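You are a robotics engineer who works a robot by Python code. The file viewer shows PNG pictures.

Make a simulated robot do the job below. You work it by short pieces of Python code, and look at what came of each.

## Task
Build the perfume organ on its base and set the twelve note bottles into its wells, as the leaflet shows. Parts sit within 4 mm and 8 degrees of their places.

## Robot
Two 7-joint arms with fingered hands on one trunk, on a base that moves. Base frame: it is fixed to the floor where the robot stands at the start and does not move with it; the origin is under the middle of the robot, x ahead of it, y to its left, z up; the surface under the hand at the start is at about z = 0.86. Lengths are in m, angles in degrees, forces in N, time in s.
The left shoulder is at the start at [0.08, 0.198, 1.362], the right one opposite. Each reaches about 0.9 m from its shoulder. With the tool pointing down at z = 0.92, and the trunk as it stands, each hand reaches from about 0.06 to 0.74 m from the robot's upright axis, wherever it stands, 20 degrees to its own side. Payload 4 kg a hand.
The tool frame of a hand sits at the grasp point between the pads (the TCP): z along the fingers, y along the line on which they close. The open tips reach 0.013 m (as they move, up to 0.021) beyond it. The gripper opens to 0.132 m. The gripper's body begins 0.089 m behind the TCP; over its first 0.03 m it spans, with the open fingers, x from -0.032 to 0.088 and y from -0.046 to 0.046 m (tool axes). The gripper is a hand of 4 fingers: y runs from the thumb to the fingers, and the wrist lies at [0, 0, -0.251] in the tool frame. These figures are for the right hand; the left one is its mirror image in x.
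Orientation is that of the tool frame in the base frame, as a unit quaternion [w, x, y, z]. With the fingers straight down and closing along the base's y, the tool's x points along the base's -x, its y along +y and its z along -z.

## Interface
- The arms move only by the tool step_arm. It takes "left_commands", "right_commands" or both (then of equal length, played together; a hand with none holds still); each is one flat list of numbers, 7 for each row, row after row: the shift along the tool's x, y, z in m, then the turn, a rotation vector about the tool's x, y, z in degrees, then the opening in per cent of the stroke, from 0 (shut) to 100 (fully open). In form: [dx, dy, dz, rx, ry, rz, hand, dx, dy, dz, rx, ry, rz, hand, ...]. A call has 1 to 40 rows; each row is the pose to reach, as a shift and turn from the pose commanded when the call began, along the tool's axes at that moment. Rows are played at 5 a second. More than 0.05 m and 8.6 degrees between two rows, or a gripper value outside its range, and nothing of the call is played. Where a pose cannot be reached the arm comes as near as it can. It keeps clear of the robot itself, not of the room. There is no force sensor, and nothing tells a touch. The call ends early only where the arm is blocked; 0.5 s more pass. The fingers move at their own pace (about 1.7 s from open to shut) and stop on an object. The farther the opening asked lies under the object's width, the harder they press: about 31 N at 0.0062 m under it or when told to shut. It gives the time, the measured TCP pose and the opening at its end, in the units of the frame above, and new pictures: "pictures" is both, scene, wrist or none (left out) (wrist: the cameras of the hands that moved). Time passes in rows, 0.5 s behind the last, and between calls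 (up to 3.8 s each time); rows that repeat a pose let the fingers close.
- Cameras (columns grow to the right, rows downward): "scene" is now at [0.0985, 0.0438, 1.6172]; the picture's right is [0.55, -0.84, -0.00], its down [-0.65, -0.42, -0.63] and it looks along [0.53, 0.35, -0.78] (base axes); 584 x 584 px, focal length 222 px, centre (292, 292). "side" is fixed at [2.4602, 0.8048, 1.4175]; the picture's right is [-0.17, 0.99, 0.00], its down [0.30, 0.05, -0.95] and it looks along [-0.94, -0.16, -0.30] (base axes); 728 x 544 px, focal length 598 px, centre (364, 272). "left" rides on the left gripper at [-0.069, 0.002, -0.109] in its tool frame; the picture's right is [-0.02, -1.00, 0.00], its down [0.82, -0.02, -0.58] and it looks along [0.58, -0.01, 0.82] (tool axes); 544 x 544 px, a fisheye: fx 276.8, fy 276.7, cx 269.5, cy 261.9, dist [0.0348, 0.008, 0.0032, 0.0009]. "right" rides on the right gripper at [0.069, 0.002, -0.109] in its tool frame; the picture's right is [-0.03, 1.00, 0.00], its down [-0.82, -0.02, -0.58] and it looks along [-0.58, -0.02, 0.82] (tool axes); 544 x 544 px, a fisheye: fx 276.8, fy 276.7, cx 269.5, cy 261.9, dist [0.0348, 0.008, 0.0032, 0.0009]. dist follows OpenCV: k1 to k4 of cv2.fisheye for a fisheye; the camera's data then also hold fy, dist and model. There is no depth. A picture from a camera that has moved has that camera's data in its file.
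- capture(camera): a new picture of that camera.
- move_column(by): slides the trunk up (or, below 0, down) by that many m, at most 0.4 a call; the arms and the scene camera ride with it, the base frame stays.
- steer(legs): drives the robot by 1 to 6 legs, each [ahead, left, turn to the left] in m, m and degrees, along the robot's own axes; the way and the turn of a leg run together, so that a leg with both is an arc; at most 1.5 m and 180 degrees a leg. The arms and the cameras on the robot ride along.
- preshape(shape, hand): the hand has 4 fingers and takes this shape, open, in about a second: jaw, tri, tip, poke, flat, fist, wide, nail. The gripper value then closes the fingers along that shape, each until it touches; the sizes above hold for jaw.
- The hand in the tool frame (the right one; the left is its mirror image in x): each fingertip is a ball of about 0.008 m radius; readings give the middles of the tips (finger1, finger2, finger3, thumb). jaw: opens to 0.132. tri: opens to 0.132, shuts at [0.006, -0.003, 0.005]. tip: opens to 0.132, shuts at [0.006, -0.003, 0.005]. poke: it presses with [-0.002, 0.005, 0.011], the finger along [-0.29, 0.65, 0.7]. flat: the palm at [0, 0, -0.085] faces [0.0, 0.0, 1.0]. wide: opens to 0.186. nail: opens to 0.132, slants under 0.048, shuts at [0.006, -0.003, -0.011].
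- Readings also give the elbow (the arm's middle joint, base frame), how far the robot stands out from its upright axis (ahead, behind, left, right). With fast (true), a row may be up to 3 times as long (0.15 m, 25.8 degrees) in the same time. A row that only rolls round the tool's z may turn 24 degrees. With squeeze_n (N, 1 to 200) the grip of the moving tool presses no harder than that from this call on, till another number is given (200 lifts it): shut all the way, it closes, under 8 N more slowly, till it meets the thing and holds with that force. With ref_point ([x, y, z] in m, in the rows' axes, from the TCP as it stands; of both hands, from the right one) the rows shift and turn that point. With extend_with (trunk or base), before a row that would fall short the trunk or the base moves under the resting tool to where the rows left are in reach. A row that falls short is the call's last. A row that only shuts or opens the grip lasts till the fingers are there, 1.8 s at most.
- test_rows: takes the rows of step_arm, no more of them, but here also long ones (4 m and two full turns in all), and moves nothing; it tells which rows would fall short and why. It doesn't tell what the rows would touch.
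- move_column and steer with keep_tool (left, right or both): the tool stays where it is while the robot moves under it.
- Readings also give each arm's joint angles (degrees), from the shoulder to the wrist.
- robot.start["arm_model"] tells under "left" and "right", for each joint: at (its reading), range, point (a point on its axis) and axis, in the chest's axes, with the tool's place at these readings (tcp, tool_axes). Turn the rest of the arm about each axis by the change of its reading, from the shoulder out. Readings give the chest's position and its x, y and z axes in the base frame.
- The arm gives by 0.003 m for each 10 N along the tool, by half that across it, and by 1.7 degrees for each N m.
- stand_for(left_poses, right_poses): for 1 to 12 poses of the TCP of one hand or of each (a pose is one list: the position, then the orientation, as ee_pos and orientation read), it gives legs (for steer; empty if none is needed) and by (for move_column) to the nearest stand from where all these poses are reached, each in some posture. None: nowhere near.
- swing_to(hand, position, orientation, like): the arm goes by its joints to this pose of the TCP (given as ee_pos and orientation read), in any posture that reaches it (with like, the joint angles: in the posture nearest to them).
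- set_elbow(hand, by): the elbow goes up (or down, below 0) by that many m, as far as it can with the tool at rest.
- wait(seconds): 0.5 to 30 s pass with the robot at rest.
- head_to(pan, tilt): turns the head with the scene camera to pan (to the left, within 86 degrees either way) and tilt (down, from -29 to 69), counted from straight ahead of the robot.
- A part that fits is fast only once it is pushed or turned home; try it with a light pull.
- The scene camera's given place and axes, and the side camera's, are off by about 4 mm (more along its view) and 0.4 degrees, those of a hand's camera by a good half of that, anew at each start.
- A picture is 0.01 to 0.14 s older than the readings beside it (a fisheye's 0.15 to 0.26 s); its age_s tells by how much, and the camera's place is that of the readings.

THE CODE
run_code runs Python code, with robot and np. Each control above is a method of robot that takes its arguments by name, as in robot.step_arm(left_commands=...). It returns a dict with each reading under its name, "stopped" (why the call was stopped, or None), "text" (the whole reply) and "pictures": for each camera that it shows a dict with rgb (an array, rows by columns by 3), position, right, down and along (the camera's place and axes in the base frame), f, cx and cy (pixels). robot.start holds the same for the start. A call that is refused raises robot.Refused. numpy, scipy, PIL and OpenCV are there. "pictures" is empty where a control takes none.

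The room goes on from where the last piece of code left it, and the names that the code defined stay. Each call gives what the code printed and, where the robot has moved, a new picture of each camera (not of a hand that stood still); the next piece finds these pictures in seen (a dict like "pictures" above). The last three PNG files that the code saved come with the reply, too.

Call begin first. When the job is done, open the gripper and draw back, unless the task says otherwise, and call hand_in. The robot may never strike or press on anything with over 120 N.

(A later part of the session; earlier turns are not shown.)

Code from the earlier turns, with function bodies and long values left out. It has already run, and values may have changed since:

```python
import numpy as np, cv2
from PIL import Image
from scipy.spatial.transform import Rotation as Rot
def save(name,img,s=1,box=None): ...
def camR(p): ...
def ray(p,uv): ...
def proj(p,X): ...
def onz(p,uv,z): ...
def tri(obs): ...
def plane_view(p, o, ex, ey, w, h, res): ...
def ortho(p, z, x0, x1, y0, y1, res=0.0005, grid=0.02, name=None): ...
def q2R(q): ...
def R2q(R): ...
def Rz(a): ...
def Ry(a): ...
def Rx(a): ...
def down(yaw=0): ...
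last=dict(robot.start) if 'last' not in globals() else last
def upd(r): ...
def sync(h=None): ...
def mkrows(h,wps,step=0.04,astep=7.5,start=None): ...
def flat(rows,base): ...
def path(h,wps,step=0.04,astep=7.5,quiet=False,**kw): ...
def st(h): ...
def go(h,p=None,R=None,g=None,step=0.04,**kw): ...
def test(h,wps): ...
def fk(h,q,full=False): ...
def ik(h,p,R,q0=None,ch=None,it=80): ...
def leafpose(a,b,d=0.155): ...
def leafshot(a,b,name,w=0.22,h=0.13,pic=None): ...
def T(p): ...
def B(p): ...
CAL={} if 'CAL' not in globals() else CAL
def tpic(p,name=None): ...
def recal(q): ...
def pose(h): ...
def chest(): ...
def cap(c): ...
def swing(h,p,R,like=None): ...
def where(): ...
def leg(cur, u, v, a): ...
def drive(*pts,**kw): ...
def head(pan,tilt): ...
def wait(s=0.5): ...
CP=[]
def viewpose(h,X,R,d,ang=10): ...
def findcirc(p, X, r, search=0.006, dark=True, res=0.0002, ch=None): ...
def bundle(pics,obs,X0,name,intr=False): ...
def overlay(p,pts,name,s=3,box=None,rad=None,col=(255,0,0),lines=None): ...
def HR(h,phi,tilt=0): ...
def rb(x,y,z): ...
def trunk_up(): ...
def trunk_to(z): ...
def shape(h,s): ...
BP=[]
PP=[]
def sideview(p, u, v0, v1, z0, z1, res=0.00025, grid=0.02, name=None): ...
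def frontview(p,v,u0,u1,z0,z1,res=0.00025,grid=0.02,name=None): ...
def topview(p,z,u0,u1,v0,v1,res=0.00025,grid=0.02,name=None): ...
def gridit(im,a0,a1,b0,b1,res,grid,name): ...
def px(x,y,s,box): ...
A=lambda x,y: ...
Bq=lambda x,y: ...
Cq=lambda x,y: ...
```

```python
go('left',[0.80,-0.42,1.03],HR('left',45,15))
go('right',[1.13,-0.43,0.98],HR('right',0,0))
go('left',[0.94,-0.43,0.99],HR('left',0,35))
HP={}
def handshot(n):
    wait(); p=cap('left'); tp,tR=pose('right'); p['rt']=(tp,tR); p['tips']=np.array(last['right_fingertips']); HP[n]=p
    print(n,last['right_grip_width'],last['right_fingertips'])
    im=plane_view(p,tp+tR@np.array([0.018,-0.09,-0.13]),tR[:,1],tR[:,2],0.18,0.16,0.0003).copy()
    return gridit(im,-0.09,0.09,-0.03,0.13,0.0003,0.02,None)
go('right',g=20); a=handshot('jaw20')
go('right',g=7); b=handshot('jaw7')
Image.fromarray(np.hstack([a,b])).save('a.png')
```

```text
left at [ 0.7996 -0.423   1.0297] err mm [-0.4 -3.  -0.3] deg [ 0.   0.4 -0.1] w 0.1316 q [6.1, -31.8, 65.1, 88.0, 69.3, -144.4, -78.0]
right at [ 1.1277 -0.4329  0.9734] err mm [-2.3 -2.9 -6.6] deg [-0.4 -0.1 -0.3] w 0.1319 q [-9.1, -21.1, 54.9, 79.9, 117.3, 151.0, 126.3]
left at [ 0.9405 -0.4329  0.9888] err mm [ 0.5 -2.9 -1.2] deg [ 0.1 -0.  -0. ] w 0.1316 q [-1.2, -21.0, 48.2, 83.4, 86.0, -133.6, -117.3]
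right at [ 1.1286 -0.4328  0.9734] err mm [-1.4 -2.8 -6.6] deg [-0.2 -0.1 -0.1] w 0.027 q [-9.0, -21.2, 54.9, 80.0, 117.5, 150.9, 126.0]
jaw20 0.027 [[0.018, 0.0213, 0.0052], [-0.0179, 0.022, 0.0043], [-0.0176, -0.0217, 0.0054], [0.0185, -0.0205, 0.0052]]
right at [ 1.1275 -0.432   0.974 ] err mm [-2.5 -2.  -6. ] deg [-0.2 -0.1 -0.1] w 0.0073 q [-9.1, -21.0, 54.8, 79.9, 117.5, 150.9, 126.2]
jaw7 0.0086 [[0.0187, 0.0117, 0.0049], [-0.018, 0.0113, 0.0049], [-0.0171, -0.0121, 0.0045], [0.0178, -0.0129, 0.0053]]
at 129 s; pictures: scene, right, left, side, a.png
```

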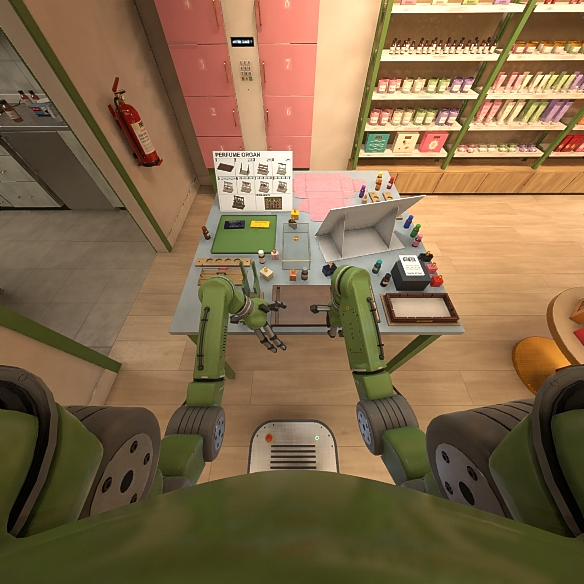

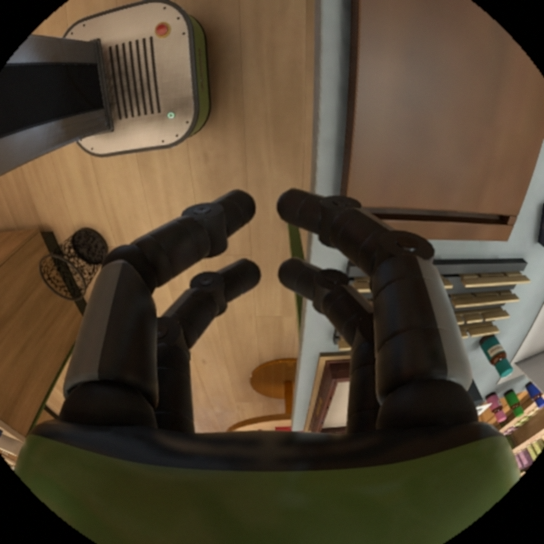

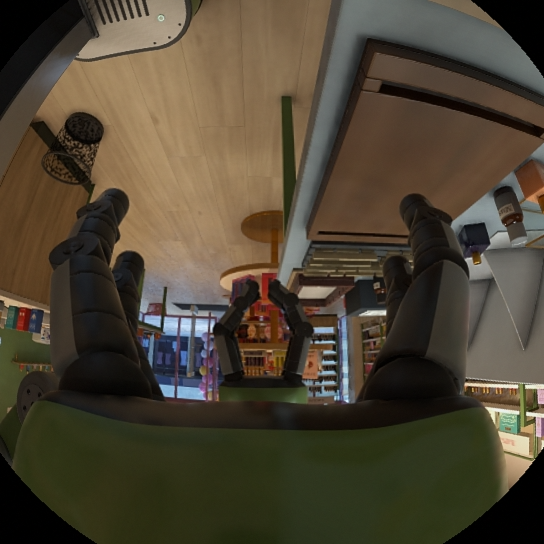

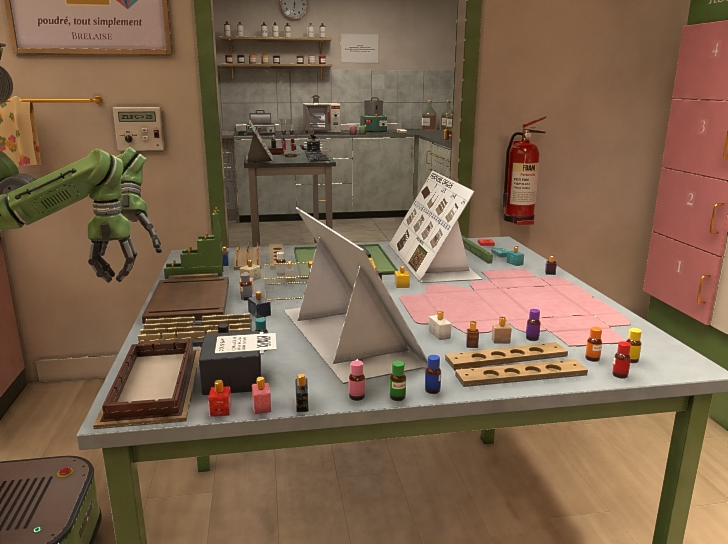

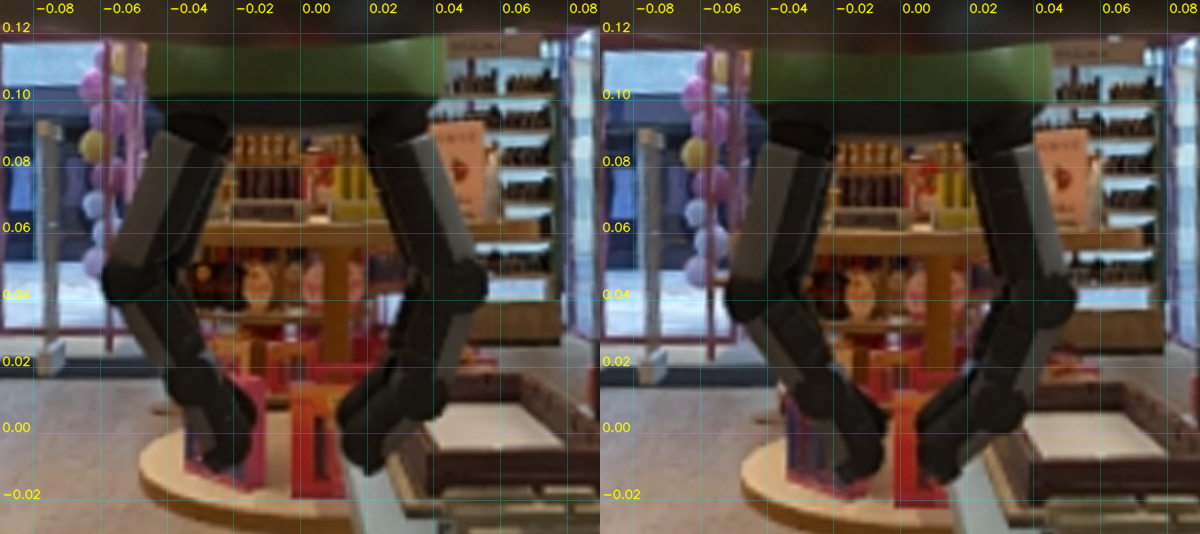

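```python
lib6 = r'''
def cap(c):
    r=robot.capture(camera=c); upd(r); p=tpic(r['pictures'][c],c)
    p['hands']={h:(pose(h),np.array(last[h+'_fingertips'])) for h in('left','right')}
    if c in('left','right'): p['tcp']=pose(c)
    return p
MOUNT={'left':(np.array([-0.0692,0.0017,-0.109]),None),'right':(np.array([0.0692,0.0017,-0.109]),None)}
def hand_caps(tp,tR,tips,h):
    caps=[]
    for i,t in enumerate(tips):
        s=1 if i<2 else -1; bx=0.018*(1 if i in(0,3) else -1)*(1 if h=='right' else -1); yt=t[1]*s
        k=np.clip((yt-0.012)/0.062,-0.2,1.5)
        d=np.array([0.8*t[0]+0.2*bx,s*(yt+0.016*(1-k)),t[2]-0.014-0.004*k]); m=np.array([0.45*t[0]+0.55*bx,s*(0.043+0.02*k),-0.042-0.008*k]); b=np.array([bx,s*0.033,-0.092])
        for A_,B_,r in((t,d,0.0095),(d,m,0.012),(m,b,0.0135)): caps.append((tp+tR@A_,tp+tR@B_,r))
    return caps
def fmask(p):
    if 'mask' in p: return p['mask']
    H_,W_=p['rgb'].shape[:2]; m=np.zeros((H_,W_),np.uint8)
    if p.get('model')=='fisheye':
        m[392 if p['cam']=='left' else 420:]=1
        yy,xx=np.mgrid[:H_,:W_]; m[np.hypot(xx-p['cx'],yy-p['cy'])>318]=1
    for h,((tp,tR),tips) in p.get('hands',{}).items():
        caps=hand_caps(tp,tR,tips,h)
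        if h!=p['cam']:
            s=1 if h=='right' else -1
            caps+=[(tp+tR@[0,0,-0.13],tp+tR@[0,0,-0.25],0.055),(tp+tR@[s*0.07,0,-0.115],tp+tR@[s*0.07,0,-0.14],0.025)]
        for a,b,r in caps:
            for X in np.linspace(a,b,10):
                dv=X-p['position']; d=np.linalg.norm(dv)
                if d<r*1.2 or dv@p['along']<0.02: continue
                e1=np.cross(dv,[0.3,0.5,0.8]); e1/=np.linalg.norm(e1); e2=np.cross(dv/d,e1); th=np.linspace(0,6.283,14)[:,None]
                cv2.fillConvexPoly(m,np.clip(proj(p,X+r*(e1*np.cos(th)+e2*np.sin(th))),-2000,2000).astype(np.int32),1)
    m=cv2.dilate(m,np.ones((5,5),np.uint8)); m[:3]=1;m[-3:]=1;m[:,:3]=1;m[:,-3:]=1
    p['mask']=m; return m
def seg(a,b,ds=0.004,margin=0.0015):
    return (np.array(a,float),np.array(b,float))
def poly(pts,closed=True):
    n=len(pts); return [(pts[i],pts[(i+1)%n]) for i in range(n if closed else n-1)]
def circ(c,r,n=12):
    th=np.linspace(0,2*np.pi,n,endpoint=False); out=[]
    for t in th:
        m=np.array([c[0]+r*np.cos(t),c[1]+r*np.sin(t),c[2]]); d=0.0004*np.array([-np.sin(t),np.cos(t),0]); out.append((m-d,m+d))
    return out
def P6(g,n):
    return np.array([g[n+'.x'],g[n+'.y'],g[n+'.z']]),Rot.from_euler('xyz',[g.get(n+'.rx',0),g.get(n+'.ry',0),g.get(n+'.rz',0)],degrees=True).as_matrix()
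def setP6(g,n,t,R=np.eye(3)):
    for k,v in zip(('x','y','z','rx','ry','rz'),np.r_[t,Rot.from_matrix(R).as_euler('xyz',degrees=True)]): g[n+'.'+k]=float(v)
def getP6(g,n): return np.array([g.get(n+'.'+k,0) for k in('x','y','z','rx','ry','rz')])
def m_base(g):
    L,D,s,w,l=g['bL']/2,g['bD']/2,g['bS']/2,g['bw']/2,g['bl']/2
    E=poly([(-L,-D,0),(L,-D,0),(L,D,0),(-L,D,0)])
    for k in(-1,1): E+=poly([(k*s-w,-l,0),(k*s+w,-l,0),(k*s+w,l,0),(k*s-w,l,0)])
    h=-0.018
    Bx=[((-s+w,-D,h),(s-w,D,0)),((-L,-D,h),(-s-w,D,0)),((s+w,-D,h),(L,D,0)),((-L,-D,h),(L,-l,0)),((-L,l,h),(L,D,0))]
    return E,Bx
def m_panel(g):
    t=g['pt']/2; y0=-g['pl']/2; y4=-y0; y1=y0+g['py1']; y2=y1+g['pdy']; y3=y4-g['ppost']; z1=g['pz1']; z2=z1+g['pdz']; z3=z2+g['pdz']; z4=g['pz4']
    prof=[(y0,0),(y0,z1),(y1,z1),(y1,z2),(y2,z2),(y2,z3),(y3,z3),(y3,z4),(y4,z4),(y4,0)]
    E=[]
    for k in(-1,1): E+=poly([(k*t,y,z) for y,z in prof])
    E+=[((-t,y,z),(t,y,z)) for y,z in prof]
    Bx=[((-t,y0,0),(t,y4,z1)),((-t,y1,0),(t,y4,z2)),((-t,y2,0),(t,y4,z3)),((-t,y3,0),(t,y4,z4))]
    for y,z in pins(g): Bx.append(((-0.0035,y-0.0035,z+0.0006),(0.0035,y+0.0035,z+0.011)))
    return E,Bx
def pins(g):
    y0=-g['pl']/2
    return [(y0+g['pp1']+i*g['pdy'],g['pz1']+i*g['pdz']) for i in range(3)]+[(-y0-g['ppost']/2,g['pz4'])]
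MODELS={'base':m_base,'panel':m_panel}
def mdl(n): return MODELS[n.split('_')[0]]
def world(g,n):
    E,Bx=mdl(n)(g); t,R=P6(g,n); return np.array(E,float).reshape(-1,2,3)@R.T+t,[(R,t,np.array(a),np.array(b)) for a,b in Bx]
def occluded(o,X,boxes,eps=0.0003):
    occ=np.zeros(len(X),bool)
    for R,t,a,b in boxes:
        oo=(o-t)@R; d=(X-t)@R-oo; d[np.abs(d)<1e-9]=1e-9
        t0=(a+eps-oo)/d; t1=(b-eps-oo)/d; lo=np.minimum(t0,t1).max(1); hi=np.maximum(t0,t1).min(1)
        occ|=(lo<hi)&(lo<1)&(hi>0)
    return occ
def viewof(p,g,i):
    p0,R0=p['raw']; c=p['cam']
    cal=np.array([g.get('cal%s.%d'%(c,k),0) for k in range(6)]); d=np.array([g.get('v%d.%d'%(i,k),0) for k in range(6)])
    R=R0@Rot.from_rotvec(np.radians(cal[3:])).as_matrix(); R=Rot.from_rotvec(np.radians(d[3:])).as_matrix()@R
    q=dict(p); q['position']=p0+R0@cal[:3]+d[:3]; q['right'],q['down'],q['along']=R.T; return q
def logim(p):
    if 'lg' not in p: p['lg']=cv2.GaussianBlur(np.log(p['rgb'].astype(np.float32)+25),(0,0),0.6)
    return p['lg']
def samples(p,q,g,objs,occ=(),ds=0.004,minsep=2.5):
    W={n:world(g,n) for n in list(objs)+list(occ)}; boxes=[b for n in W for b in W[n][1]]
    ids=[];X=[];D=[]
    for k,n in enumerate(objs):
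        for j,(a,b) in enumerate(W[n][0]):
            L=np.linalg.norm(b-a); m=max(1,int((L-0.002)/ds))
            for t in (np.arange(m)+0.5)/m:
                t=0.5+(t-0.5)*max(0,L-0.002)/L; ids.append((k,j,t)); X.append(a+(b-a)*t); D.append((b-a)/L)
    ids=np.array(ids);X=np.array(X);D=np.array(D)
    uv=proj(q,X); tv=proj(q,X+D*1e-4)-uv; sc=np.linalg.norm(tv,axis=1); tv/=np.maximum(sc,1e-9)[:,None]; nv=tv[:,::-1]*[1,-1]
    H_,W_=p['rgb'].shape[:2]
    ok=(uv[:,0]>3)&(uv[:,0]<W_-4)&(uv[:,1]>3)&(uv[:,1]<H_-4)&~occluded(q['position'],X,boxes)&((X-q['position'])@q['along']>0.01)
    ok&=sc/1e-4*np.linalg.norm(X-q['position'],axis=1)/q['f']>0.25
    ids,X,uv,tv,nv=ids[ok],X[ok],uv[ok],tv[ok],nv[ok]
    vis=uv.copy()
    ok=fmask(p)[uv[:,1].round().astype(int),uv[:,0].round().astype(int)]==0
    dd=uv[None]-uv[:,None]; dn=np.abs(np.einsum('ijk,ik->ij',dd,nv)); dt=np.abs(np.einsum('ijk,ik->ij',dd,tv))
    other=((ids[:,0][:,None]!=ids[:,0][None])|(ids[:,1][:,None]!=ids[:,1][None]))&(np.abs(tv@tv.T)>0.93)&(dt<5)
    sep=np.where(other,dn,99).min(1) if len(uv) else np.zeros(0)
    ok&=sep>minsep
    return ids[ok],uv[ok],tv[ok],nv[ok],sep[ok]
def measure(p,uv,tv,nv,sep,w,thr=0.025):
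    lg=logim(p); s=np.arange(-w-1,w+1.01,0.25)
    prof=0
    for a in(-1.5,0,1.5):
        Pp=uv[:,None]+nv[:,None]*s[None,:,None]+a*tv[:,None]
        prof=prof+cv2.remap(lg,Pp[...,0].astype(np.float32),Pp[...,1].astype(np.float32),cv2.INTER_CUBIC,borderMode=cv2.BORDER_REPLICATE)/3
    gr=np.linalg.norm(prof[:,4:]-prof[:,:-4],axis=2)/np.sqrt(3); s=s[2:-2]
    pk=np.zeros_like(gr,bool); pk[:,1:-1]=(gr[:,1:-1]>=gr[:,:-2])&(gr[:,1:-1]>gr[:,2:])
    scr=np.where(pk&(gr>thr)&(np.abs(s)[None]<=np.minimum(w,np.maximum(sep*0.6,1.5) if w<4 else w+0*sep)[:,None]),np.sqrt(gr)*np.exp(-0.5*(s/(0.8*w))**2),0)
    i=scr.argmax(1); r=np.arange(len(i)); ok=scr[r,i]>0; i=np.clip(i,1,len(s)-2)
    a,b,c=gr[r,i-1],gr[r,i],gr[r,i+1]; off=s[i]+0.25*np.clip(0.5*(a-c)/np.minimum(a-2*b+c,-1e-9),-1,1)
    return off,np.clip(b/0.08,0.3,1),ok
def fit(pics,objs,g,free,occ=(),ws=(6,4,2.5,1.8),vs=(0.0007,0.12),verbose=True,ds=0.004,thr=0.025,extra=None):
    # objs: one list for all pictures, or a list of lists; free: {name: prior sigma}
    g=dict(g); free=dict(free)
    OB=objs if isinstance(objs[0],(list,tuple)) else [objs]*len(pics)
    for k in [k for k in g if k[0]=='v' and k[1].isdigit()]: del g[k]
    if vs:
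        for i in range(len(pics)):
            for k in range(6): free['v%d.%d'%(i,k)]=vs[0] if k<3 else vs[1]
    names=list(free); x0=np.array([g.get(n,0.) for n in names]); sg=np.array([free[n] for n in names]); x=np.zeros(len(names))
    for w in ws:
        M=[]
        for i,p in enumerate(pics):
            q=viewof(p,g,i); ids,uv,tv,nv,sep=samples(p,q,g,OB[i],[o for o in occ if o not in OB[i]],ds)
            if len(uv)==0: M.append(None); continue
            off,wt,ok=measure(p,uv,tv,nv,sep,w,thr); M.append((ids[ok],(uv+nv*off[:,None])[ok],nv[ok],wt[ok]))
        def resv(gg,only=None):
            W={}; out=[]
            for i,p in enumerate(pics):
                if M[i] is None: out.append(np.zeros(0)); continue
                if only is not None and i!=only: out.append(None); continue
                ids,uv,nv,wt=M[i]; X=np.zeros((len(ids),3))
                for k,n in enumerate(OB[i]):
                    if n not in W: W[n]=world(gg,n)[0]
                    m=ids[:,0]==k; E=W[n][ids[m,1].astype(int)]; X[m]=E[:,0]+(E[:,1]-E[:,0])*ids[m,2:3]
                out.append(((proj(viewof(p,gg,i),X)-uv)*nv).sum(1) if len(X) else np.zeros(0))
            return out
        wt=np.concatenate([m[3] for m in M if m is not None])
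        for it in range(3):
            r0=resv(g); r=np.concatenate(r0); J=np.zeros((len(r),len(names)))
            e0=extra(g) if extra else np.zeros(0); Je=np.zeros((len(e0),len(names)))
            for k,n in enumerate(names):
                h=1e-5 if sg[k]<0.04 else 5e-3; gg=dict(g); gg[n]=g.get(n,0.)+h
                r1=resv(gg,int(n[1:].split('.')[0]) if n[0]=='v' and n[1].isdigit() else None)
                J[:,k]=(np.concatenate([a if a is not None else b for a,b in zip(r1,r0)])-r)/h*sg[k]
                if extra: Je[:,k]=(extra(gg)-e0)/h*sg[k]
            dx=np.zeros(len(names))
            for _ in range(6):
                rr=r+J@dx; Wt=wt/(1+(rr/(0.25*w))**2)/1.0**2
                Hh=J.T@(J*Wt[:,None])+np.eye(len(names))+Je.T@Je; dx=-np.linalg.solve(Hh,J.T@(Wt*r)+x+Je.T@e0)
            x=x+dx
            for k,n in enumerate(names): g[n]=x0[k]+x[k]*sg[k]
    r0=resv(g); r=np.concatenate(r0); sd=np.sqrt(np.diag(np.linalg.inv(Hh)))*sg
    fit.M=M; fit.OB=OB; fit.sd=dict(zip(names,sd)); fit.r=r0
    if verbose:
        print('n',[len(a) for a in r0],'med|r|',[round(float(np.median(np.abs(a))),2) if len(a) else None for a in r0])
        print('  '.join(('%s %.1f(%.1f)'%(n,g[n]*1000,s*1000) if free[n]<0.04 else '%s %.2f(%.2f)'%(n,g[n],s)) for n,s in zip(names,sd) if not(n[0]=='v' and n[1].isdigit())))
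    return g
def show(p,g,i,objs,name=None,s=3,box=None,occ=(),pts=True):
    q=viewof(p,g,i); W={n:world(g,n) for n in list(objs)+list(occ)}; boxes=[b for n in W for b in W[n][1]]
    Xs=[np.vstack([np.linspace(a,b,max(1,int(np.linalg.norm(b-a)/0.0012))) for a,b in W[n][0]]) for n in objs]
    if box is None:
        uv=proj(q,np.vstack(Xs)); box=(int(max(0,uv[:,0].min()-15)),int(max(0,uv[:,1].min()-15)),int(min(p['rgb'].shape[1],uv[:,0].max()+15)),int(min(430,uv[:,1].max()+15)))
    im=cv2.resize(p['rgb'][box[1]:box[3],box[0]:box[2]],None,fx=s,fy=s,interpolation=cv2.INTER_CUBIC)
    im=(255*(im/255.)**0.7).astype(np.uint8); m=fmask(p)
    for k,X in enumerate(Xs):
        X=X[~occluded(q['position'],X,boxes)]
        for u_ in proj(q,X):
            if not(0<=u_[0]<m.shape[1]-1 and 0<=u_[1]<m.shape[0]-1) or m[int(u_[1]),int(u_[0])]: continue
            c=((u_-box[:2]+0.5)*s-0.5).round().astype(int)
            if 0<=c[0]<im.shape[1] and 0<=c[1]<im.shape[0]: im[c[1],c[0]]=[(0,255,255),(255,0,0),(255,255,0),(255,0,255),(255,255,255),(0,0,255)][k%6]
    if name: Image.fromarray(im).save(name)
    return im
def free6(n,s=0.005,a=3,keys='x y z rx ry rz'): return {n+'.'+k:(a if k[0]=='r' else s) for k in keys.split()}
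def hcat(ims):
    H_=max(i.shape[0] for i in ims); return np.hstack([np.pad(i,((0,H_-i.shape[0]),(0,4),(0,0))) for i in ims])
def vcat(ims):
    W_=max(i.shape[1] for i in ims); return np.vstack([np.pad(i,((0,4),(0,W_-i.shape[1]),(0,0))) for i in ims])
def png(name,im): Image.fromarray(im).save(name)
'''
open('lib6.py','w').write(lib6); exec(lib6)
go('right',g=100)
go('left',[0.74,-0.43,1.05],HR('left',80,5))
sync('right')
RP=[]
X0=np.array([1.042,-0.274,0.878])
for phi,ty,tx,d,ang in [(90,0,0,0.26,10),(90,25,0,0.25,12),(130,10,0,0.27,12),(170,0,0,0.29,15),(130,20,-15,0.27,10),(50,10,0,0.29,12),(20,0,0,0.31,15),(90,10,15,0.27,10),(90,15,-20,0.27,10),(90,-5,0,0.22,10)]:
    R=HR('right',phi,ty)@Rx(tx); p=viewpose('right',X0,R,d,ang); print(p,ik('right',p,R))
    RP.append((p,R))
```

```text
right at [ 1.1275 -0.432   0.974 ] err mm [-2.5 -2.  -6. ] deg [-0.2 -0.1 -0.1] w 0.1308 q [-9.1, -21.0, 54.8, 79.9, 117.5, 150.9, 126.2]
left at [ 0.7403 -0.4319  1.0496] err mm [ 0.3 -1.9 -0.4] deg [0.1 0.  0.2] w 0.1316 q [8.9, -36.0, 81.4, 73.9, 65.3, -152.1, -43.9]
[ 1.044  -0.2501  1.0251] (array([-14.9006,  27.6339,  44.0487,  31.1432, 133.5361, 129.1222,  58.0008]), np.float64(3.4697863979093506e-05))
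[ 1.044  -0.3159  1.008 ] (array([-21.2098, -12.3566,  51.6111,  75.7131, 135.039 , 111.5537,  72.4003]), np.float64(9.869938991614737e-06))
[ 1.0527 -0.2836  1.033 ] (array([-12.6464,   4.8077,  60.9979,  44.6342, 139.6486, 126.9746,  18.4279]), np.float64(0.00010816878248423862))
[ 1.0483 -0.2731  1.0491] (array([-15.0732,  18.8946,  64.8644,  18.703 , 133.923 , 128.5175, -21.4387]), np.float64(8.694731097181406e-06))
[ 1.0944 -0.2703  1.0275] (array([  1.3243,  10.508 ,  49.5212,  48.4325, 158.8636, 128.6536,   6.2345]), np.float64(3.146166060039555e-05))
[ 1.0295 -0.292   1.0515] (array([-21.8467,  11.4194,  54.493 ,  47.5045, 117.4845, 139.0393,  94.817 ]), np.float64(6.187810656140172e-06))
[ 1.0321 -0.2797  1.0684] (array([-16.9485,  22.5806,  47.1572,  43.6533, 118.3088, 149.813 , 114.8157]), np.float64(1.6264115721492218e-06))
[ 1.0033 -0.2786  1.0316] (array([-28.0888,  17.8107,  52.5454,  34.2274, 115.8629, 128.1352,  68.8426]), np.float64(3.2523845454389894e-05))
[ 1.0975 -0.2906  1.0255] (array([ -0.2881,  -1.535 ,  49.0308,  67.7335, 157.0888, 123.956 ,  50.1691]), np.float64(5.897947411999384e-05))
[ 1.044  -0.2339  0.9826] (array([-13.9774,  43.5951,  24.641 ,  23.3024, 140.8567, 118.9217,  63.313 ]), np.float64(9.025076145055468e-06))
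at 134 s; pictures: scene, right, left, side
```

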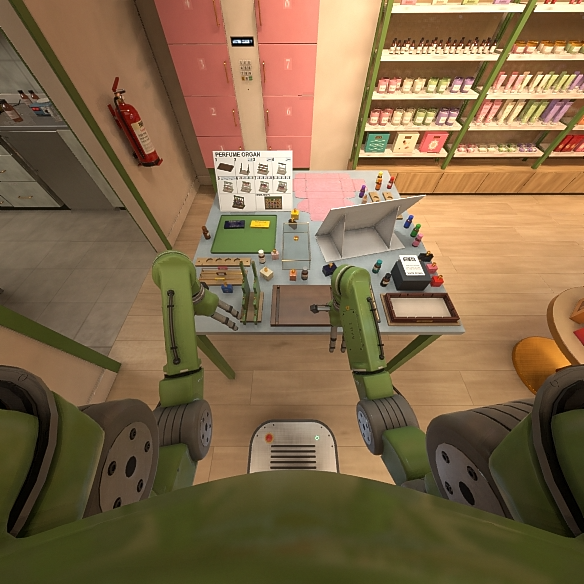

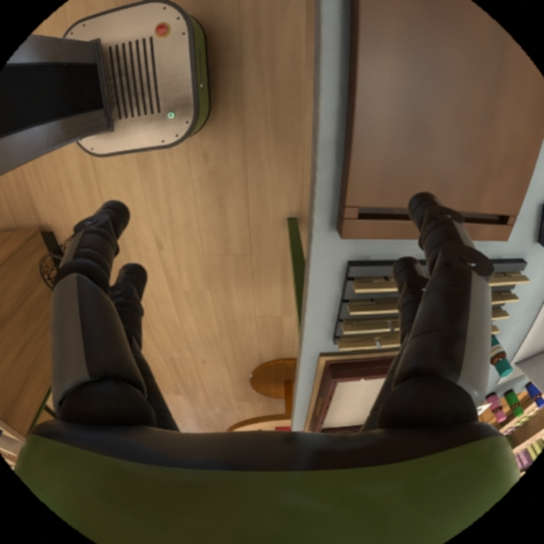

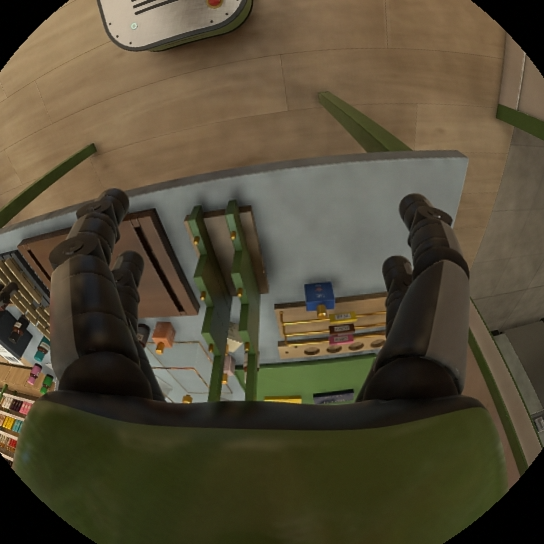

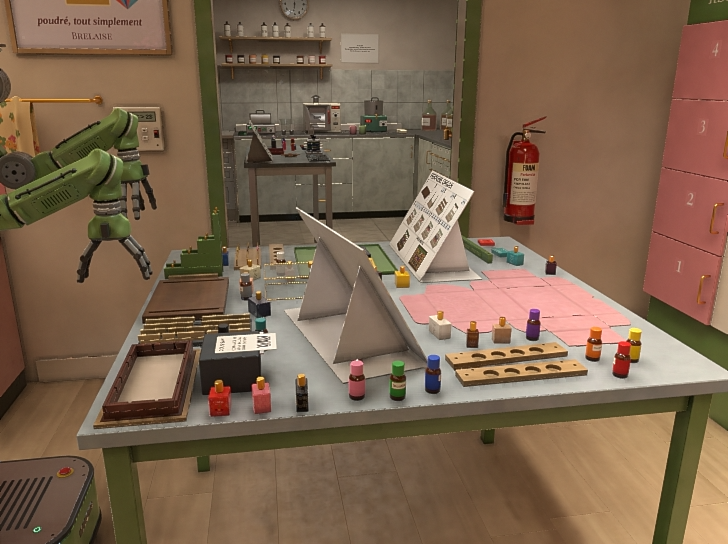

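```python
RPic=[]
go('right',[1.10,-0.36,1.03],HR('right',70))
for p,R in RP:
    go('right',p,R,quiet=True); wait(); RPic.append(cap('right'))
go('right',[1.30,-0.44,1.05],HR('right',90))
g=dict(bL=0.279,bD=0.191,bS=0.2315,bw=0.011,bl=0.168,pt=0.010,pl=0.166,py1=0.05,pdy=0.05,ppost=0.016,pz1=0.036,pdz=0.04,pz4=0.193,pp1=0.025)
setP6(g,'base',[1.0415,-0.2735,0.878],Rz(-0.9)); setP6(g,'panel_R',[0.8415,-0.278,0.86],Rz(-1)); setP6(g,'panel_L',[0.797,-0.277,0.86],Rz(-1))
for k in range(6): g['calleft.%d'%k]=CAL['left'][k]*(1 if k<3 else 57.296)
opent=np.array(robot.start['left_fingertips'])
for p in BP+PP+CP: p['hands']={'left':(p['tcp'],opent)}
import time; t0=time.time()
fr={**free6('base',0.004,1,'x y z rz'),'bL':0.003,'bD':0.003,'bS':0.002,'bw':0.002,'bl':0.003}
g1=fit(BP+PP[:2],['base'],g,fr,occ=['panel_R','panel_L']); print(time.time()-t0)
png('a.png',vcat([show(BP[i],g1,i,['base'],s=3) for i in (0,3)]))
```

```text
right at [ 1.1005 -0.3604  1.0312] err mm [ 0.5 -0.4  1.2] deg [-0.4 -0.   0.3] w 0.1304 q [-11.2, -10.0, 71.2, 51.0, 120.3, 147.4, 60.8]
right at [ 1.3037 -0.4426  1.0544] err mm [ 3.7 -2.6  4.4] deg [0.2 0.5 0.1] w 0.1304 q [19.5, -33.4, 88.9, 57.8, 119.6, 148.9, 9.2]
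n [381, 340, 339, 336, 197, 183] med|r| [0.15, 0.14, 0.19, 0.11, 0.08, 0.12]
base.x 1040.6(0.4)  base.y -273.9(0.5)  base.z 877.2(0.7)  base.rz -0.97(0.06)  bL 282.3(0.9)  bD 193.5(0.7)  bS 232.5(0.8)  bw 11.2(0.1)  bl 169.2(0.7)
1.2795796394348145
at 162 s; pictures: scene, right, side, a.png
```

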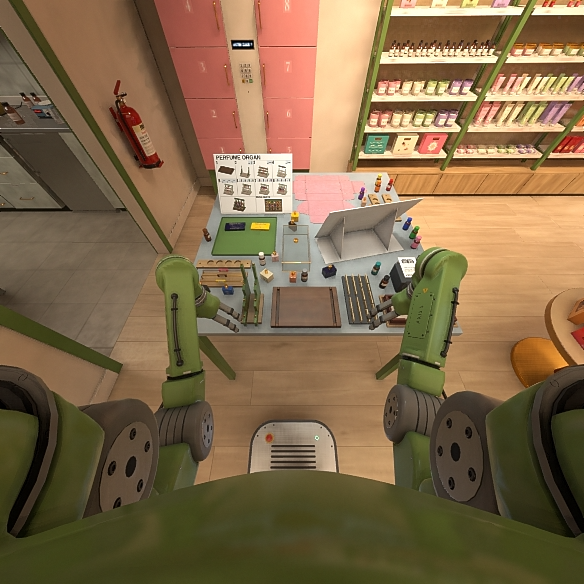

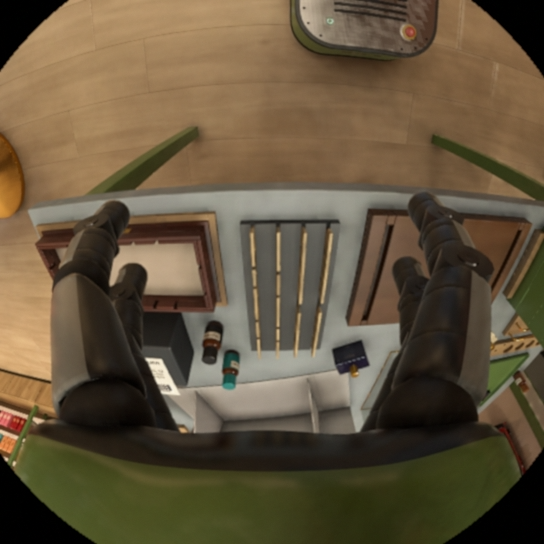

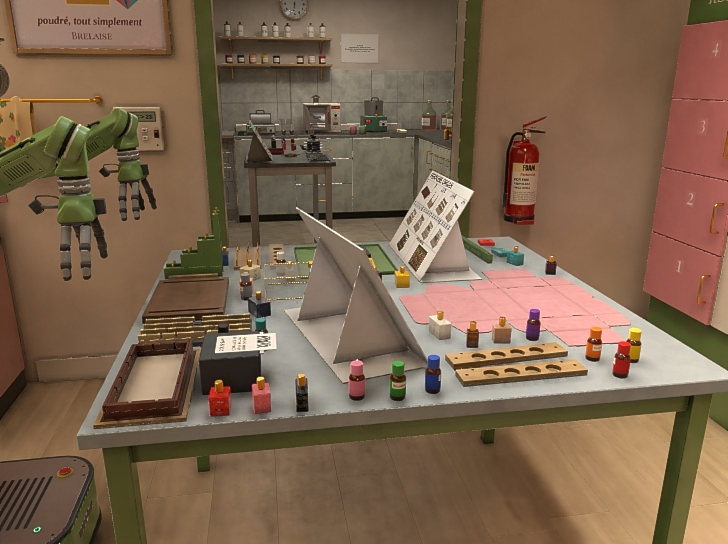

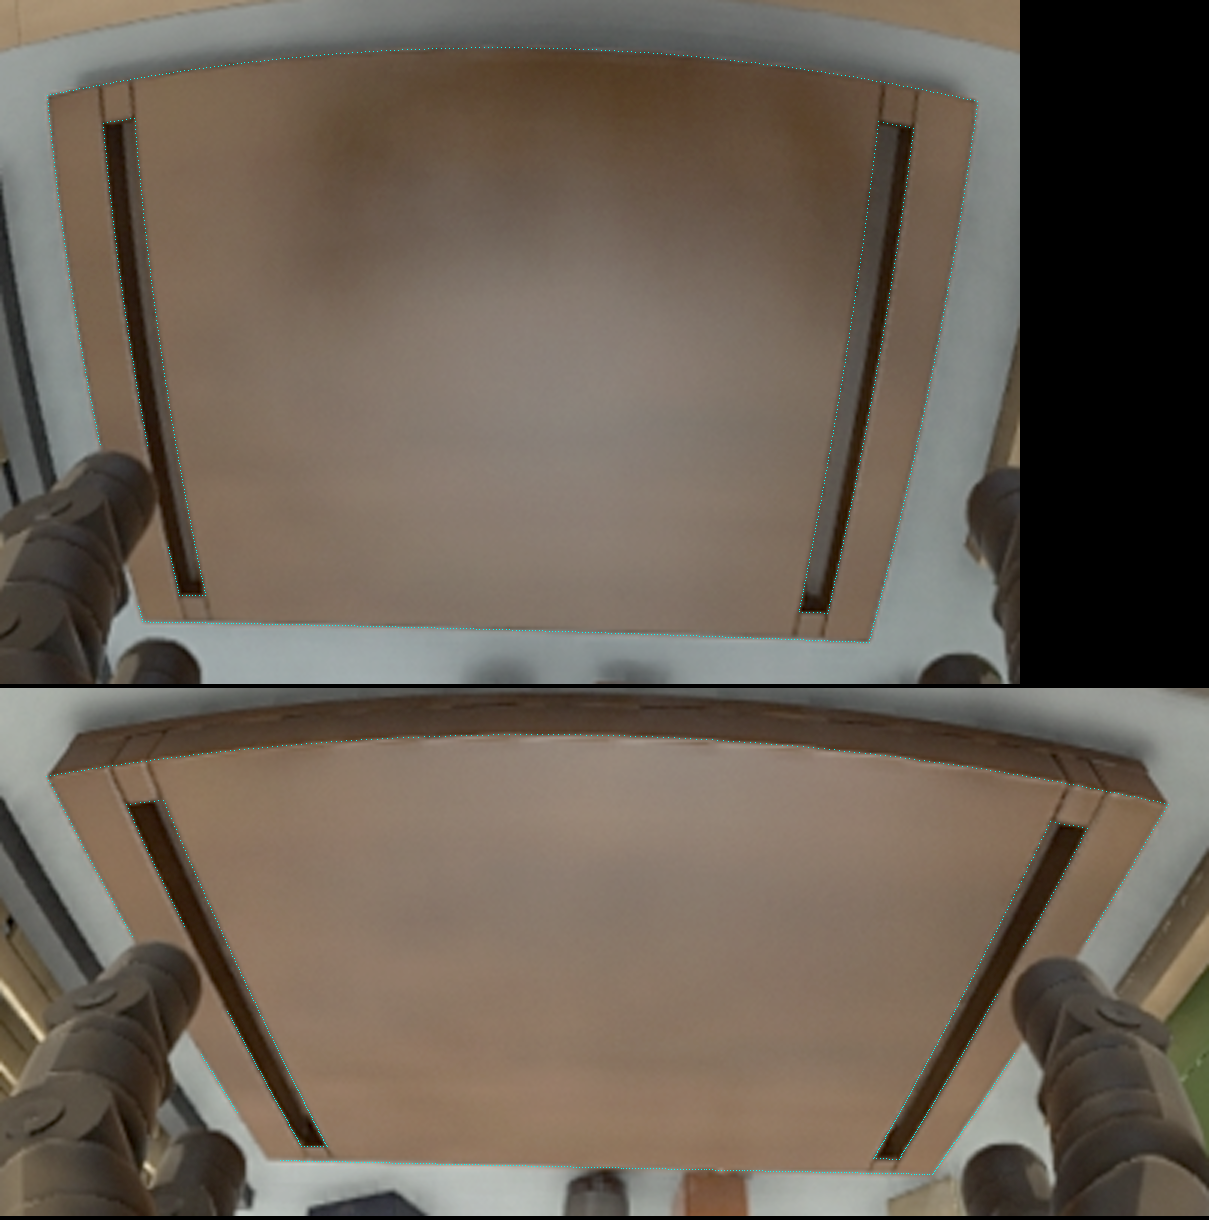

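```python
lib7 = r'''
def m_shelf(g):
    # origin: middle of the underside; x along the length; -y is the front
    L,D,t=g['sL']/2,g['sD']/2,g['st']; s=g['bS']/2
    E=poly([(-L,-D,t),(L,-D,t),(L,D,t),(-L,D,t)])
    E+=poly([(-L,-D,0),(L,-D,0),(L,D,0),(-L,D,0)])
    E+=[((a*L,b*D,0),(a*L,b*D,t)) for a in(-1,1) for b in(-1,1)]
    for k in(-1,1): E+=circ((k*s,0,t),g['shr'],10)+circ((k*g['sRS']/2,g['sRy'],t),g['srr'],10)
    for k in(-1.5,-0.5,0.5,1.5): E+=circ((k*g['sWp'],g['sWy'],t),g['sWr'],20)
    return E,[((-L,-D,0),(L,D,t))]
MODELS['shelf']=m_shelf
'''
open('lib7.py','w').write(lib7); exec(lib7)
g1.update(sL=0.26,sD=0.048,st=0.013,shr=0.0032,sRS=0.194,sRy=-0.018,srr=0.003,sWp=0.044,sWy=0.004,sWr=0.0155)
setP6(g1,'shelf_1',[0.6575,-0.029,0.859],Rz(-1.1))
frs={**free6('shelf_1',0.004,1,'x y z rz'),'sL':0.003,'sD':0.002,'st':0.002,'shr':0.001,'sRS':0.002,'sRy':0.002,'srr':0.001,'sWp':0.001,'sWy':0.002,'sWr':0.001}
g2=fit(CP,['shelf_1'],g1,frs)
frp={**free6('panel_R',0.004,2),**free6('panel_L',0.004,2),**{k:0.002 for k in 'pt pl py1 pdy ppost pz1 pdz pz4'.split()}}
g2=fit(PP,['base','panel_R','panel_L'],g2,frp,ws=(4,3,2.5,1.8))
frc={**{'cal%s.%d'%(c,k):(0.003 if k<3 else 0.3) for k in range(6) for c in('left','right')}}
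g2=fit(RPic,['base'],g2,{k:v for k,v in frc.items() if 'right' in k},ws=(8,5,3,2))
allp=CP+BP+PP+RPic; allo=[['shelf_1']]*len(CP)+[['base']]*len(BP)+[['base','panel_R','panel_L']]*len(PP)+[['base']]*len(RPic)
g0=dict(g2)
t0=time.time()
g3=fit(allp,allo,g2,{**fr,**frs,**frp,**frc},occ=['panel_R','panel_L'],ws=(4,2.5,1.8)); print(time.time()-t0)
n=len(CP)+len(BP)
png('a.png',hcat([show(PP[i],g3,n+i,['base','panel_R','panel_L'],s=3,box=b) for i,b in ((1,(130,80,380,380)),(3,(190,120,340,390)))]))
png('b.png',vcat([show(CP[1],g3,1,['shelf_1'],s=3),show(RPic[0],g3,n+6,['base'],s=3)]))
```

```text
n [207, 324, 203, 189, 228, 198, 174, 184, 219, 217, 231, 171, 171] med|r| [0.09, 0.08, 0.09, 0.1, 0.11, 0.11, 0.13, 0.1, 0.14, 0.12, 0.12, 0.09, 0.12]
shelf_1.x 657.7(0.2)  shelf_1.y -29.0(0.2)  shelf_1.z 858.8(0.5)  shelf_1.rz -1.11(0.04)  sL 262.5(0.3)  sD 48.5(0.1)  st 12.2(0.4)  shr 3.1(0.1)  sRS 194.0(0.2)  sRy -18.2(0.1)  srr 2.8(0.1)  sWp 44.4(0.1)  sWy 4.0(0.1)  sWr 15.7(0.0)
n [579, 493, 738, 556, 564, 627] med|r| [0.15, 0.18, 0.16, 0.24, 0.19, 0.21]
panel_R.x 840.5(0.2)  panel_R.y -278.5(0.2)  panel_R.z 859.6(0.2)  panel_R.rx -0.08(0.11)  panel_R.ry 0.12(0.11)  panel_R.rz -0.90(0.10)  panel_L.x 796.1(0.2)  panel_L.y -277.7(0.3)  panel_L.z 859.6(0.3)  panel_L.rx -0.01(0.14)  panel_L.ry 0.17(0.08)  panel_L.rz -0.91(0.08)  pt 9.8(0.1)  pl 166.7(0.3)  py1 50.0(0.2)  pdy 50.5(0.2)  ppost 15.5(0.2)  pz1 36.0(0.3)  pdz 40.7(0.1)  pz4 193.9(0.5)
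n [396, 400, 372, 404, 361, 381, 378, 394, 396, 354] med|r| [0.18, 0.15, 0.24, 0.16, 0.28, 0.23, 0.17, 0.2, 0.2, 0.24]
calright.0 -0.5(0.3)  calright.1 -1.6(0.3)  calright.2 2.6(0.2)  calright.3 -0.21(0.06)  calright.4 -0.06(0.05)  calright.5 0.43(0.05)
n [205, 321, 202, 188, 225, 194, 172, 183, 216, 214, 228, 169, 169, 379, 338, 337, 334, 581, 488, 732, 558, 560, 622, 394, 398, 370, 374, 359, 375, 374, 389, 394, 353] med|r| [0.11, 0.08, 0.1, 0.1, 0.12, 0.1, 0.12, 0.11, 0.14, 0.12, 0.12, 0.08, 0.12, 0.16, 0.14, 0.18, 0.13, 0.16, 0.2, 0.17, 0.21, 0.18, 0.2, 0.15, 0.13, 0.2, 0.13, 0.24, 0.22, 0.17, 0.18, 0.19, 0.2]
base.x 1039.7(0.3)  base.y -274.2(0.3)  base.z 877.7(0.5)  base.rz -0.85(0.09)  bL 280.2(0.5)  bD 192.1(0.3)  bS 230.5(0.4)  bw 11.0(0.1)  bl 167.7(0.4)  shelf_1.x 657.4(0.3)  shelf_1.y -29.0(0.3)  shelf_1.z 859.8(0.7)  shelf_1.rz -1.03(0.09)  sL 260.5(0.5)  sD 48.2(0.1)  st 12.1(0.4)  shr 3.1(0.1)  sRS 192.5(0.4)  sRy -18.0(0.1)  srr 2.8(0.1)  sWp 44.1(0.1)  sWy 4.0(0.1)  sWr 15.6(0.0)  panel_R.x 840.8(0.4)  panel_R.y -279.1(0.4)  panel_R.z 859.8(0.6)  panel_R.rx -0.05(0.11)  panel_R.ry 0.13(0.11)  panel_R.rz -0.77(0.13)  panel_L.x 796.7(0.4)  panel_L.y -278.4(0.4)  panel_L.z 859.8(0.6)  panel_L.rx 0.00(0.14)  panel_L.ry 0.15(0.09)  panel_L.rz -0.82(0.11)  pt 9.7(0.1)  pl 165.8(0.4)  py1 49.7(0.3)  pdy 50.2(0.2)  ppost 15.5(0.2)  pz1 36.0(0.3)  pdz 40.4(0.1)  pz4 193.4(0.6)  calleft.0 4.0(0.3)  calright.0 0.3(0.4)  calleft.1 1.6(0.5)  calright.1 -2.3(0.5)  calleft.2 -0.5(0.6)  calright.2 4.0(0.6)  calleft.3 -0.20(0.05)  calright.3 -0.23(0.06)  calleft.4 -0.10(0.07)  calright.4 0.00(0.08)  calleft.5 0.28(0.07)  calright.5 0.33(0.08)
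16.785876035690308
at 162 s; pictures: a.png, b.png
```

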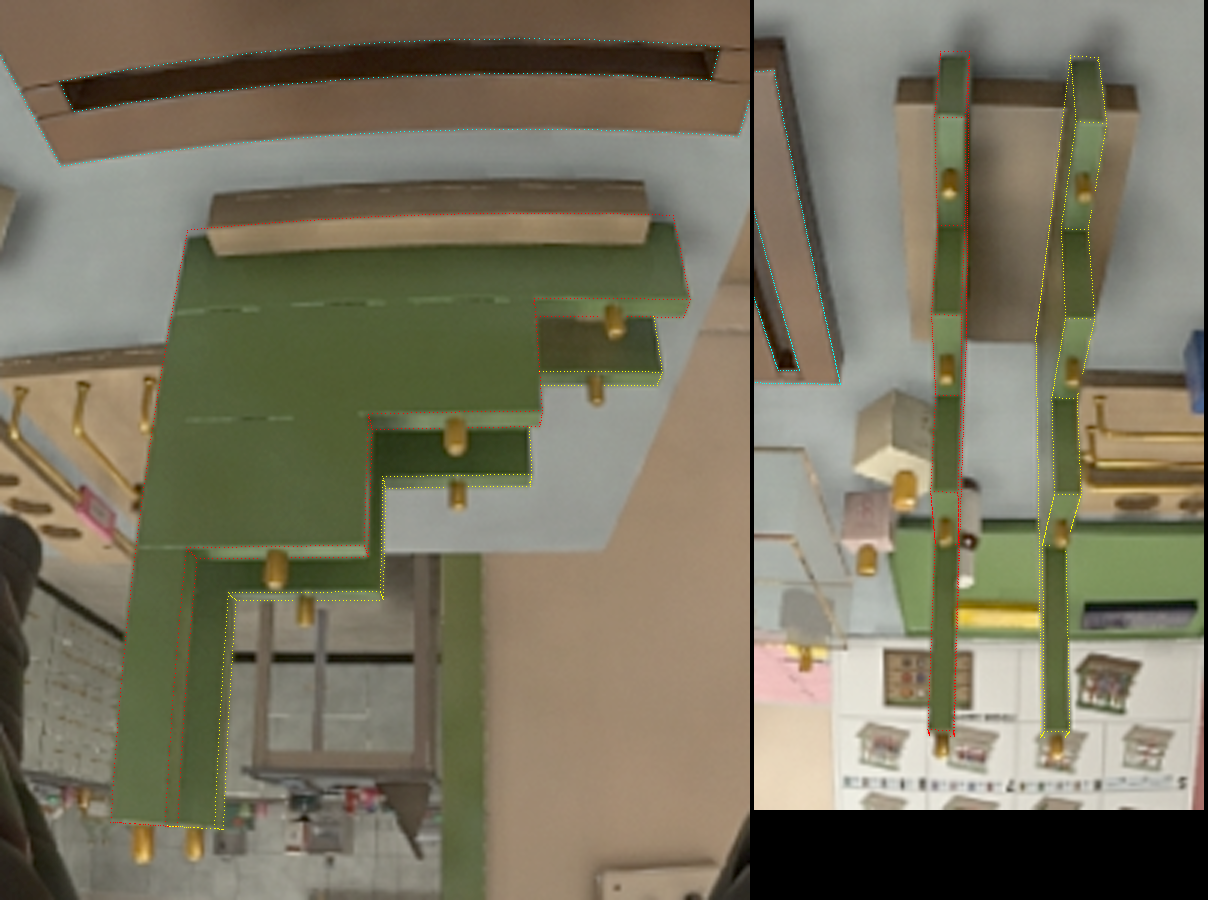

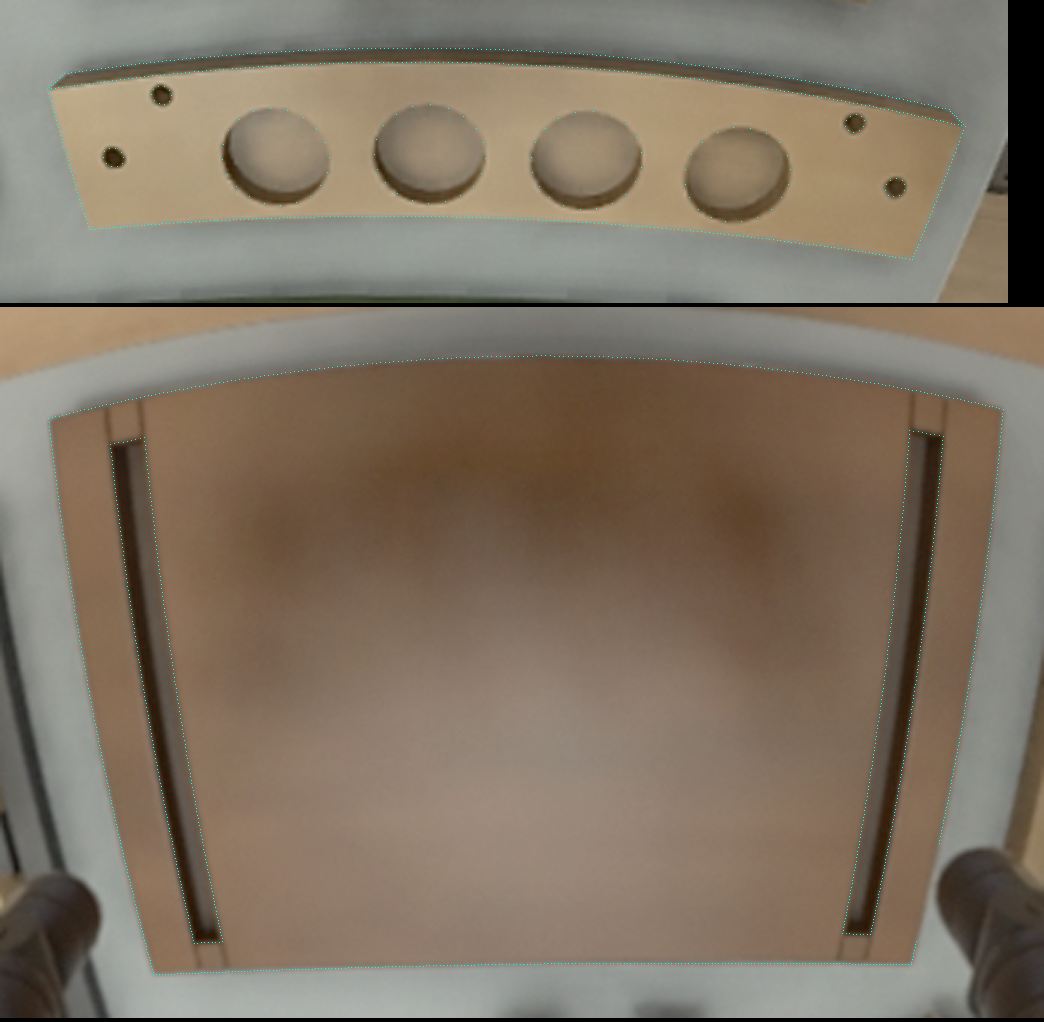

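```python
g4=dict(g3); g4.update(bL=0.28,bD=0.192,bS=0.23,sL=0.26,sD=0.048,st=0.012,sRS=0.192,sRy=-0.018,sWp=0.044,sWy=0.004,pl=0.166,py1=0.05,pdy=0.05,ppost=0.016,pdz=0.04,pz1=0.032,pz4=0.189)
g4['panel_R.z']=g4['panel_L.z']=0.8642
fr2={**free6('base',0.004,1,'x y z rz'),**free6('shelf_1',0.004,1,'x y z rz'),**free6('panel_R',0.004,2),**free6('panel_L',0.004,2),'bw':0.001,'bl':0.001,'pt':0.001,'pz1':0.002,'pz4':0.002,'pdz':0.001,**frc}
g4=fit(allp,allo,g4,fr2,occ=['panel_R','panel_L'],ws=(3,2.5,1.8))
G={k:v for k,v in g4.items() if not(k[0]=='v' and k[1].isdigit())}
for c in('left','right'): CAL[c]=np.array([G['cal%s.%d'%(c,k)]*(1 if k<3 else np.pi/180) for k in range(6)])
for p in allp: recal(p)
dv=np.array([[g4['v%d.%d'%(i,k)] for k in range(6)] for i in range(len(allp))]); print('view noise',dv.std(0)*[1000,1000,1000,1,1,1])
# nominal mounts (tool -> raw camera)
MNT={}
for c in('left','right'):
    ps=[p for p in allp if p['cam']==c]
    t=np.mean([p['tcp'][1].T@(p['raw'][0]-p['tcp'][0]) for p in ps],0); R=Rot.from_matrix([p['tcp'][1].T@p['raw'][1] for p in ps]).mean().as_matrix()
    MNT[c]=(t,R); print(c,t,R.T, np.std([p['tcp'][1].T@(p['raw'][0]-p['tcp'][0]) for p in ps],0))
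def tcp_of(q):
    # tool pose from a (calibrated, maybe refined) camera pose
    c=q['cam']; t,Rm=MNT[c]; cal=CAL[c]
    R0=camR(q)@Rot.from_rotvec(cal[3:]).as_matrix().T; p0=q['position']-R0@cal[:3]; Rt=R0@Rm.T
    return p0-Rt@t,Rt
ims=[]
for p in (CP[0],RPic[0]):
    tp,tR=tcp_of(p); tips=[tp+tR@np.array([sx*0.018,sy*0.0738,0.005]) for sx in(1,-1) for sy in(1,-1)]
    ims+=[overlay(p,tips,None,4,(80,180,160,300),0.008),overlay(p,tips,None,4,(370,180,450,300),0.008)]
png('a.png',hcat(ims))
d=np.array([viewof(p,g4,i)['position']*0+tcp_of(viewof(p,g4,i))[0]-p['tcp'][0] for i,p in enumerate(allp)]); print('tcp reading vs refined',d.std(0)*1000)
```

```text
n [206, 322, 202, 188, 227, 194, 173, 183, 217, 215, 230, 169, 169, 379, 338, 337, 334, 569, 487, 731, 554, 557, 620, 394, 398, 368, 370, 359, 372, 371, 383, 394, 353] med|r| [0.11, 0.08, 0.09, 0.1, 0.12, 0.1, 0.13, 0.11, 0.13, 0.11, 0.13, 0.09, 0.12, 0.15, 0.2, 0.24, 0.15, 0.18, 0.22, 0.19, 0.21, 0.18, 0.23, 0.1, 0.14, 0.18, 0.12, 0.2, 0.22, 0.18, 0.17, 0.2, 0.16]
base.x 1039.5(0.3)  base.y -274.2(0.3)  base.z 877.8(0.5)  base.rz -0.84(0.09)  shelf_1.x 657.4(0.3)  shelf_1.y -29.0(0.3)  shelf_1.z 860.3(0.6)  shelf_1.rz -1.02(0.09)  panel_R.x 841.1(0.3)  panel_R.y -279.3(0.4)  panel_R.z 860.3(0.6)  panel_R.rx -0.22(0.10)  panel_R.ry 0.06(0.11)  panel_R.rz -0.81(0.13)  panel_L.x 797.0(0.3)  panel_L.y -278.4(0.4)  panel_L.z 860.4(0.6)  panel_L.rx -0.15(0.12)  panel_L.ry 0.13(0.09)  panel_L.rz -0.83(0.11)  bw 11.2(0.1)  bl 167.5(0.2)  pt 9.6(0.1)  pz1 35.3(0.3)  pz4 192.3(0.5)  pdz 40.5(0.1)  calleft.0 3.9(0.3)  calright.0 0.3(0.4)  calleft.1 1.5(0.4)  calright.1 -2.4(0.5)  calleft.2 -0.3(0.4)  calright.2 4.2(0.5)  calleft.3 -0.23(0.05)  calright.3 -0.24(0.06)  calleft.4 -0.09(0.07)  calright.4 0.02(0.08)  calleft.5 0.28(0.07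)  calright.5 0.33(0.08)
view noise [0.3702 0.5161 0.5045 0.053  0.05   0.0585]
left [-0.0686  0.0018 -0.1088] [[-0.0249 -0.9997 -0.0001]
 [ 0.8159 -0.0203 -0.5779]
 [ 0.5777 -0.0144  0.8161]] [0.0007 0.0011 0.0008]
right [ 0.0691  0.0025 -0.1092] [[-0.0254  0.9997  0.0001]
 [-0.8161 -0.0207 -0.5776]
 [-0.5774 -0.0148  0.8163]] [0.0014 0.001  0.0006]
tcp reading vs refined [0.7055 0.7987 0.6199]
at 162 s; pictures: a.png
```

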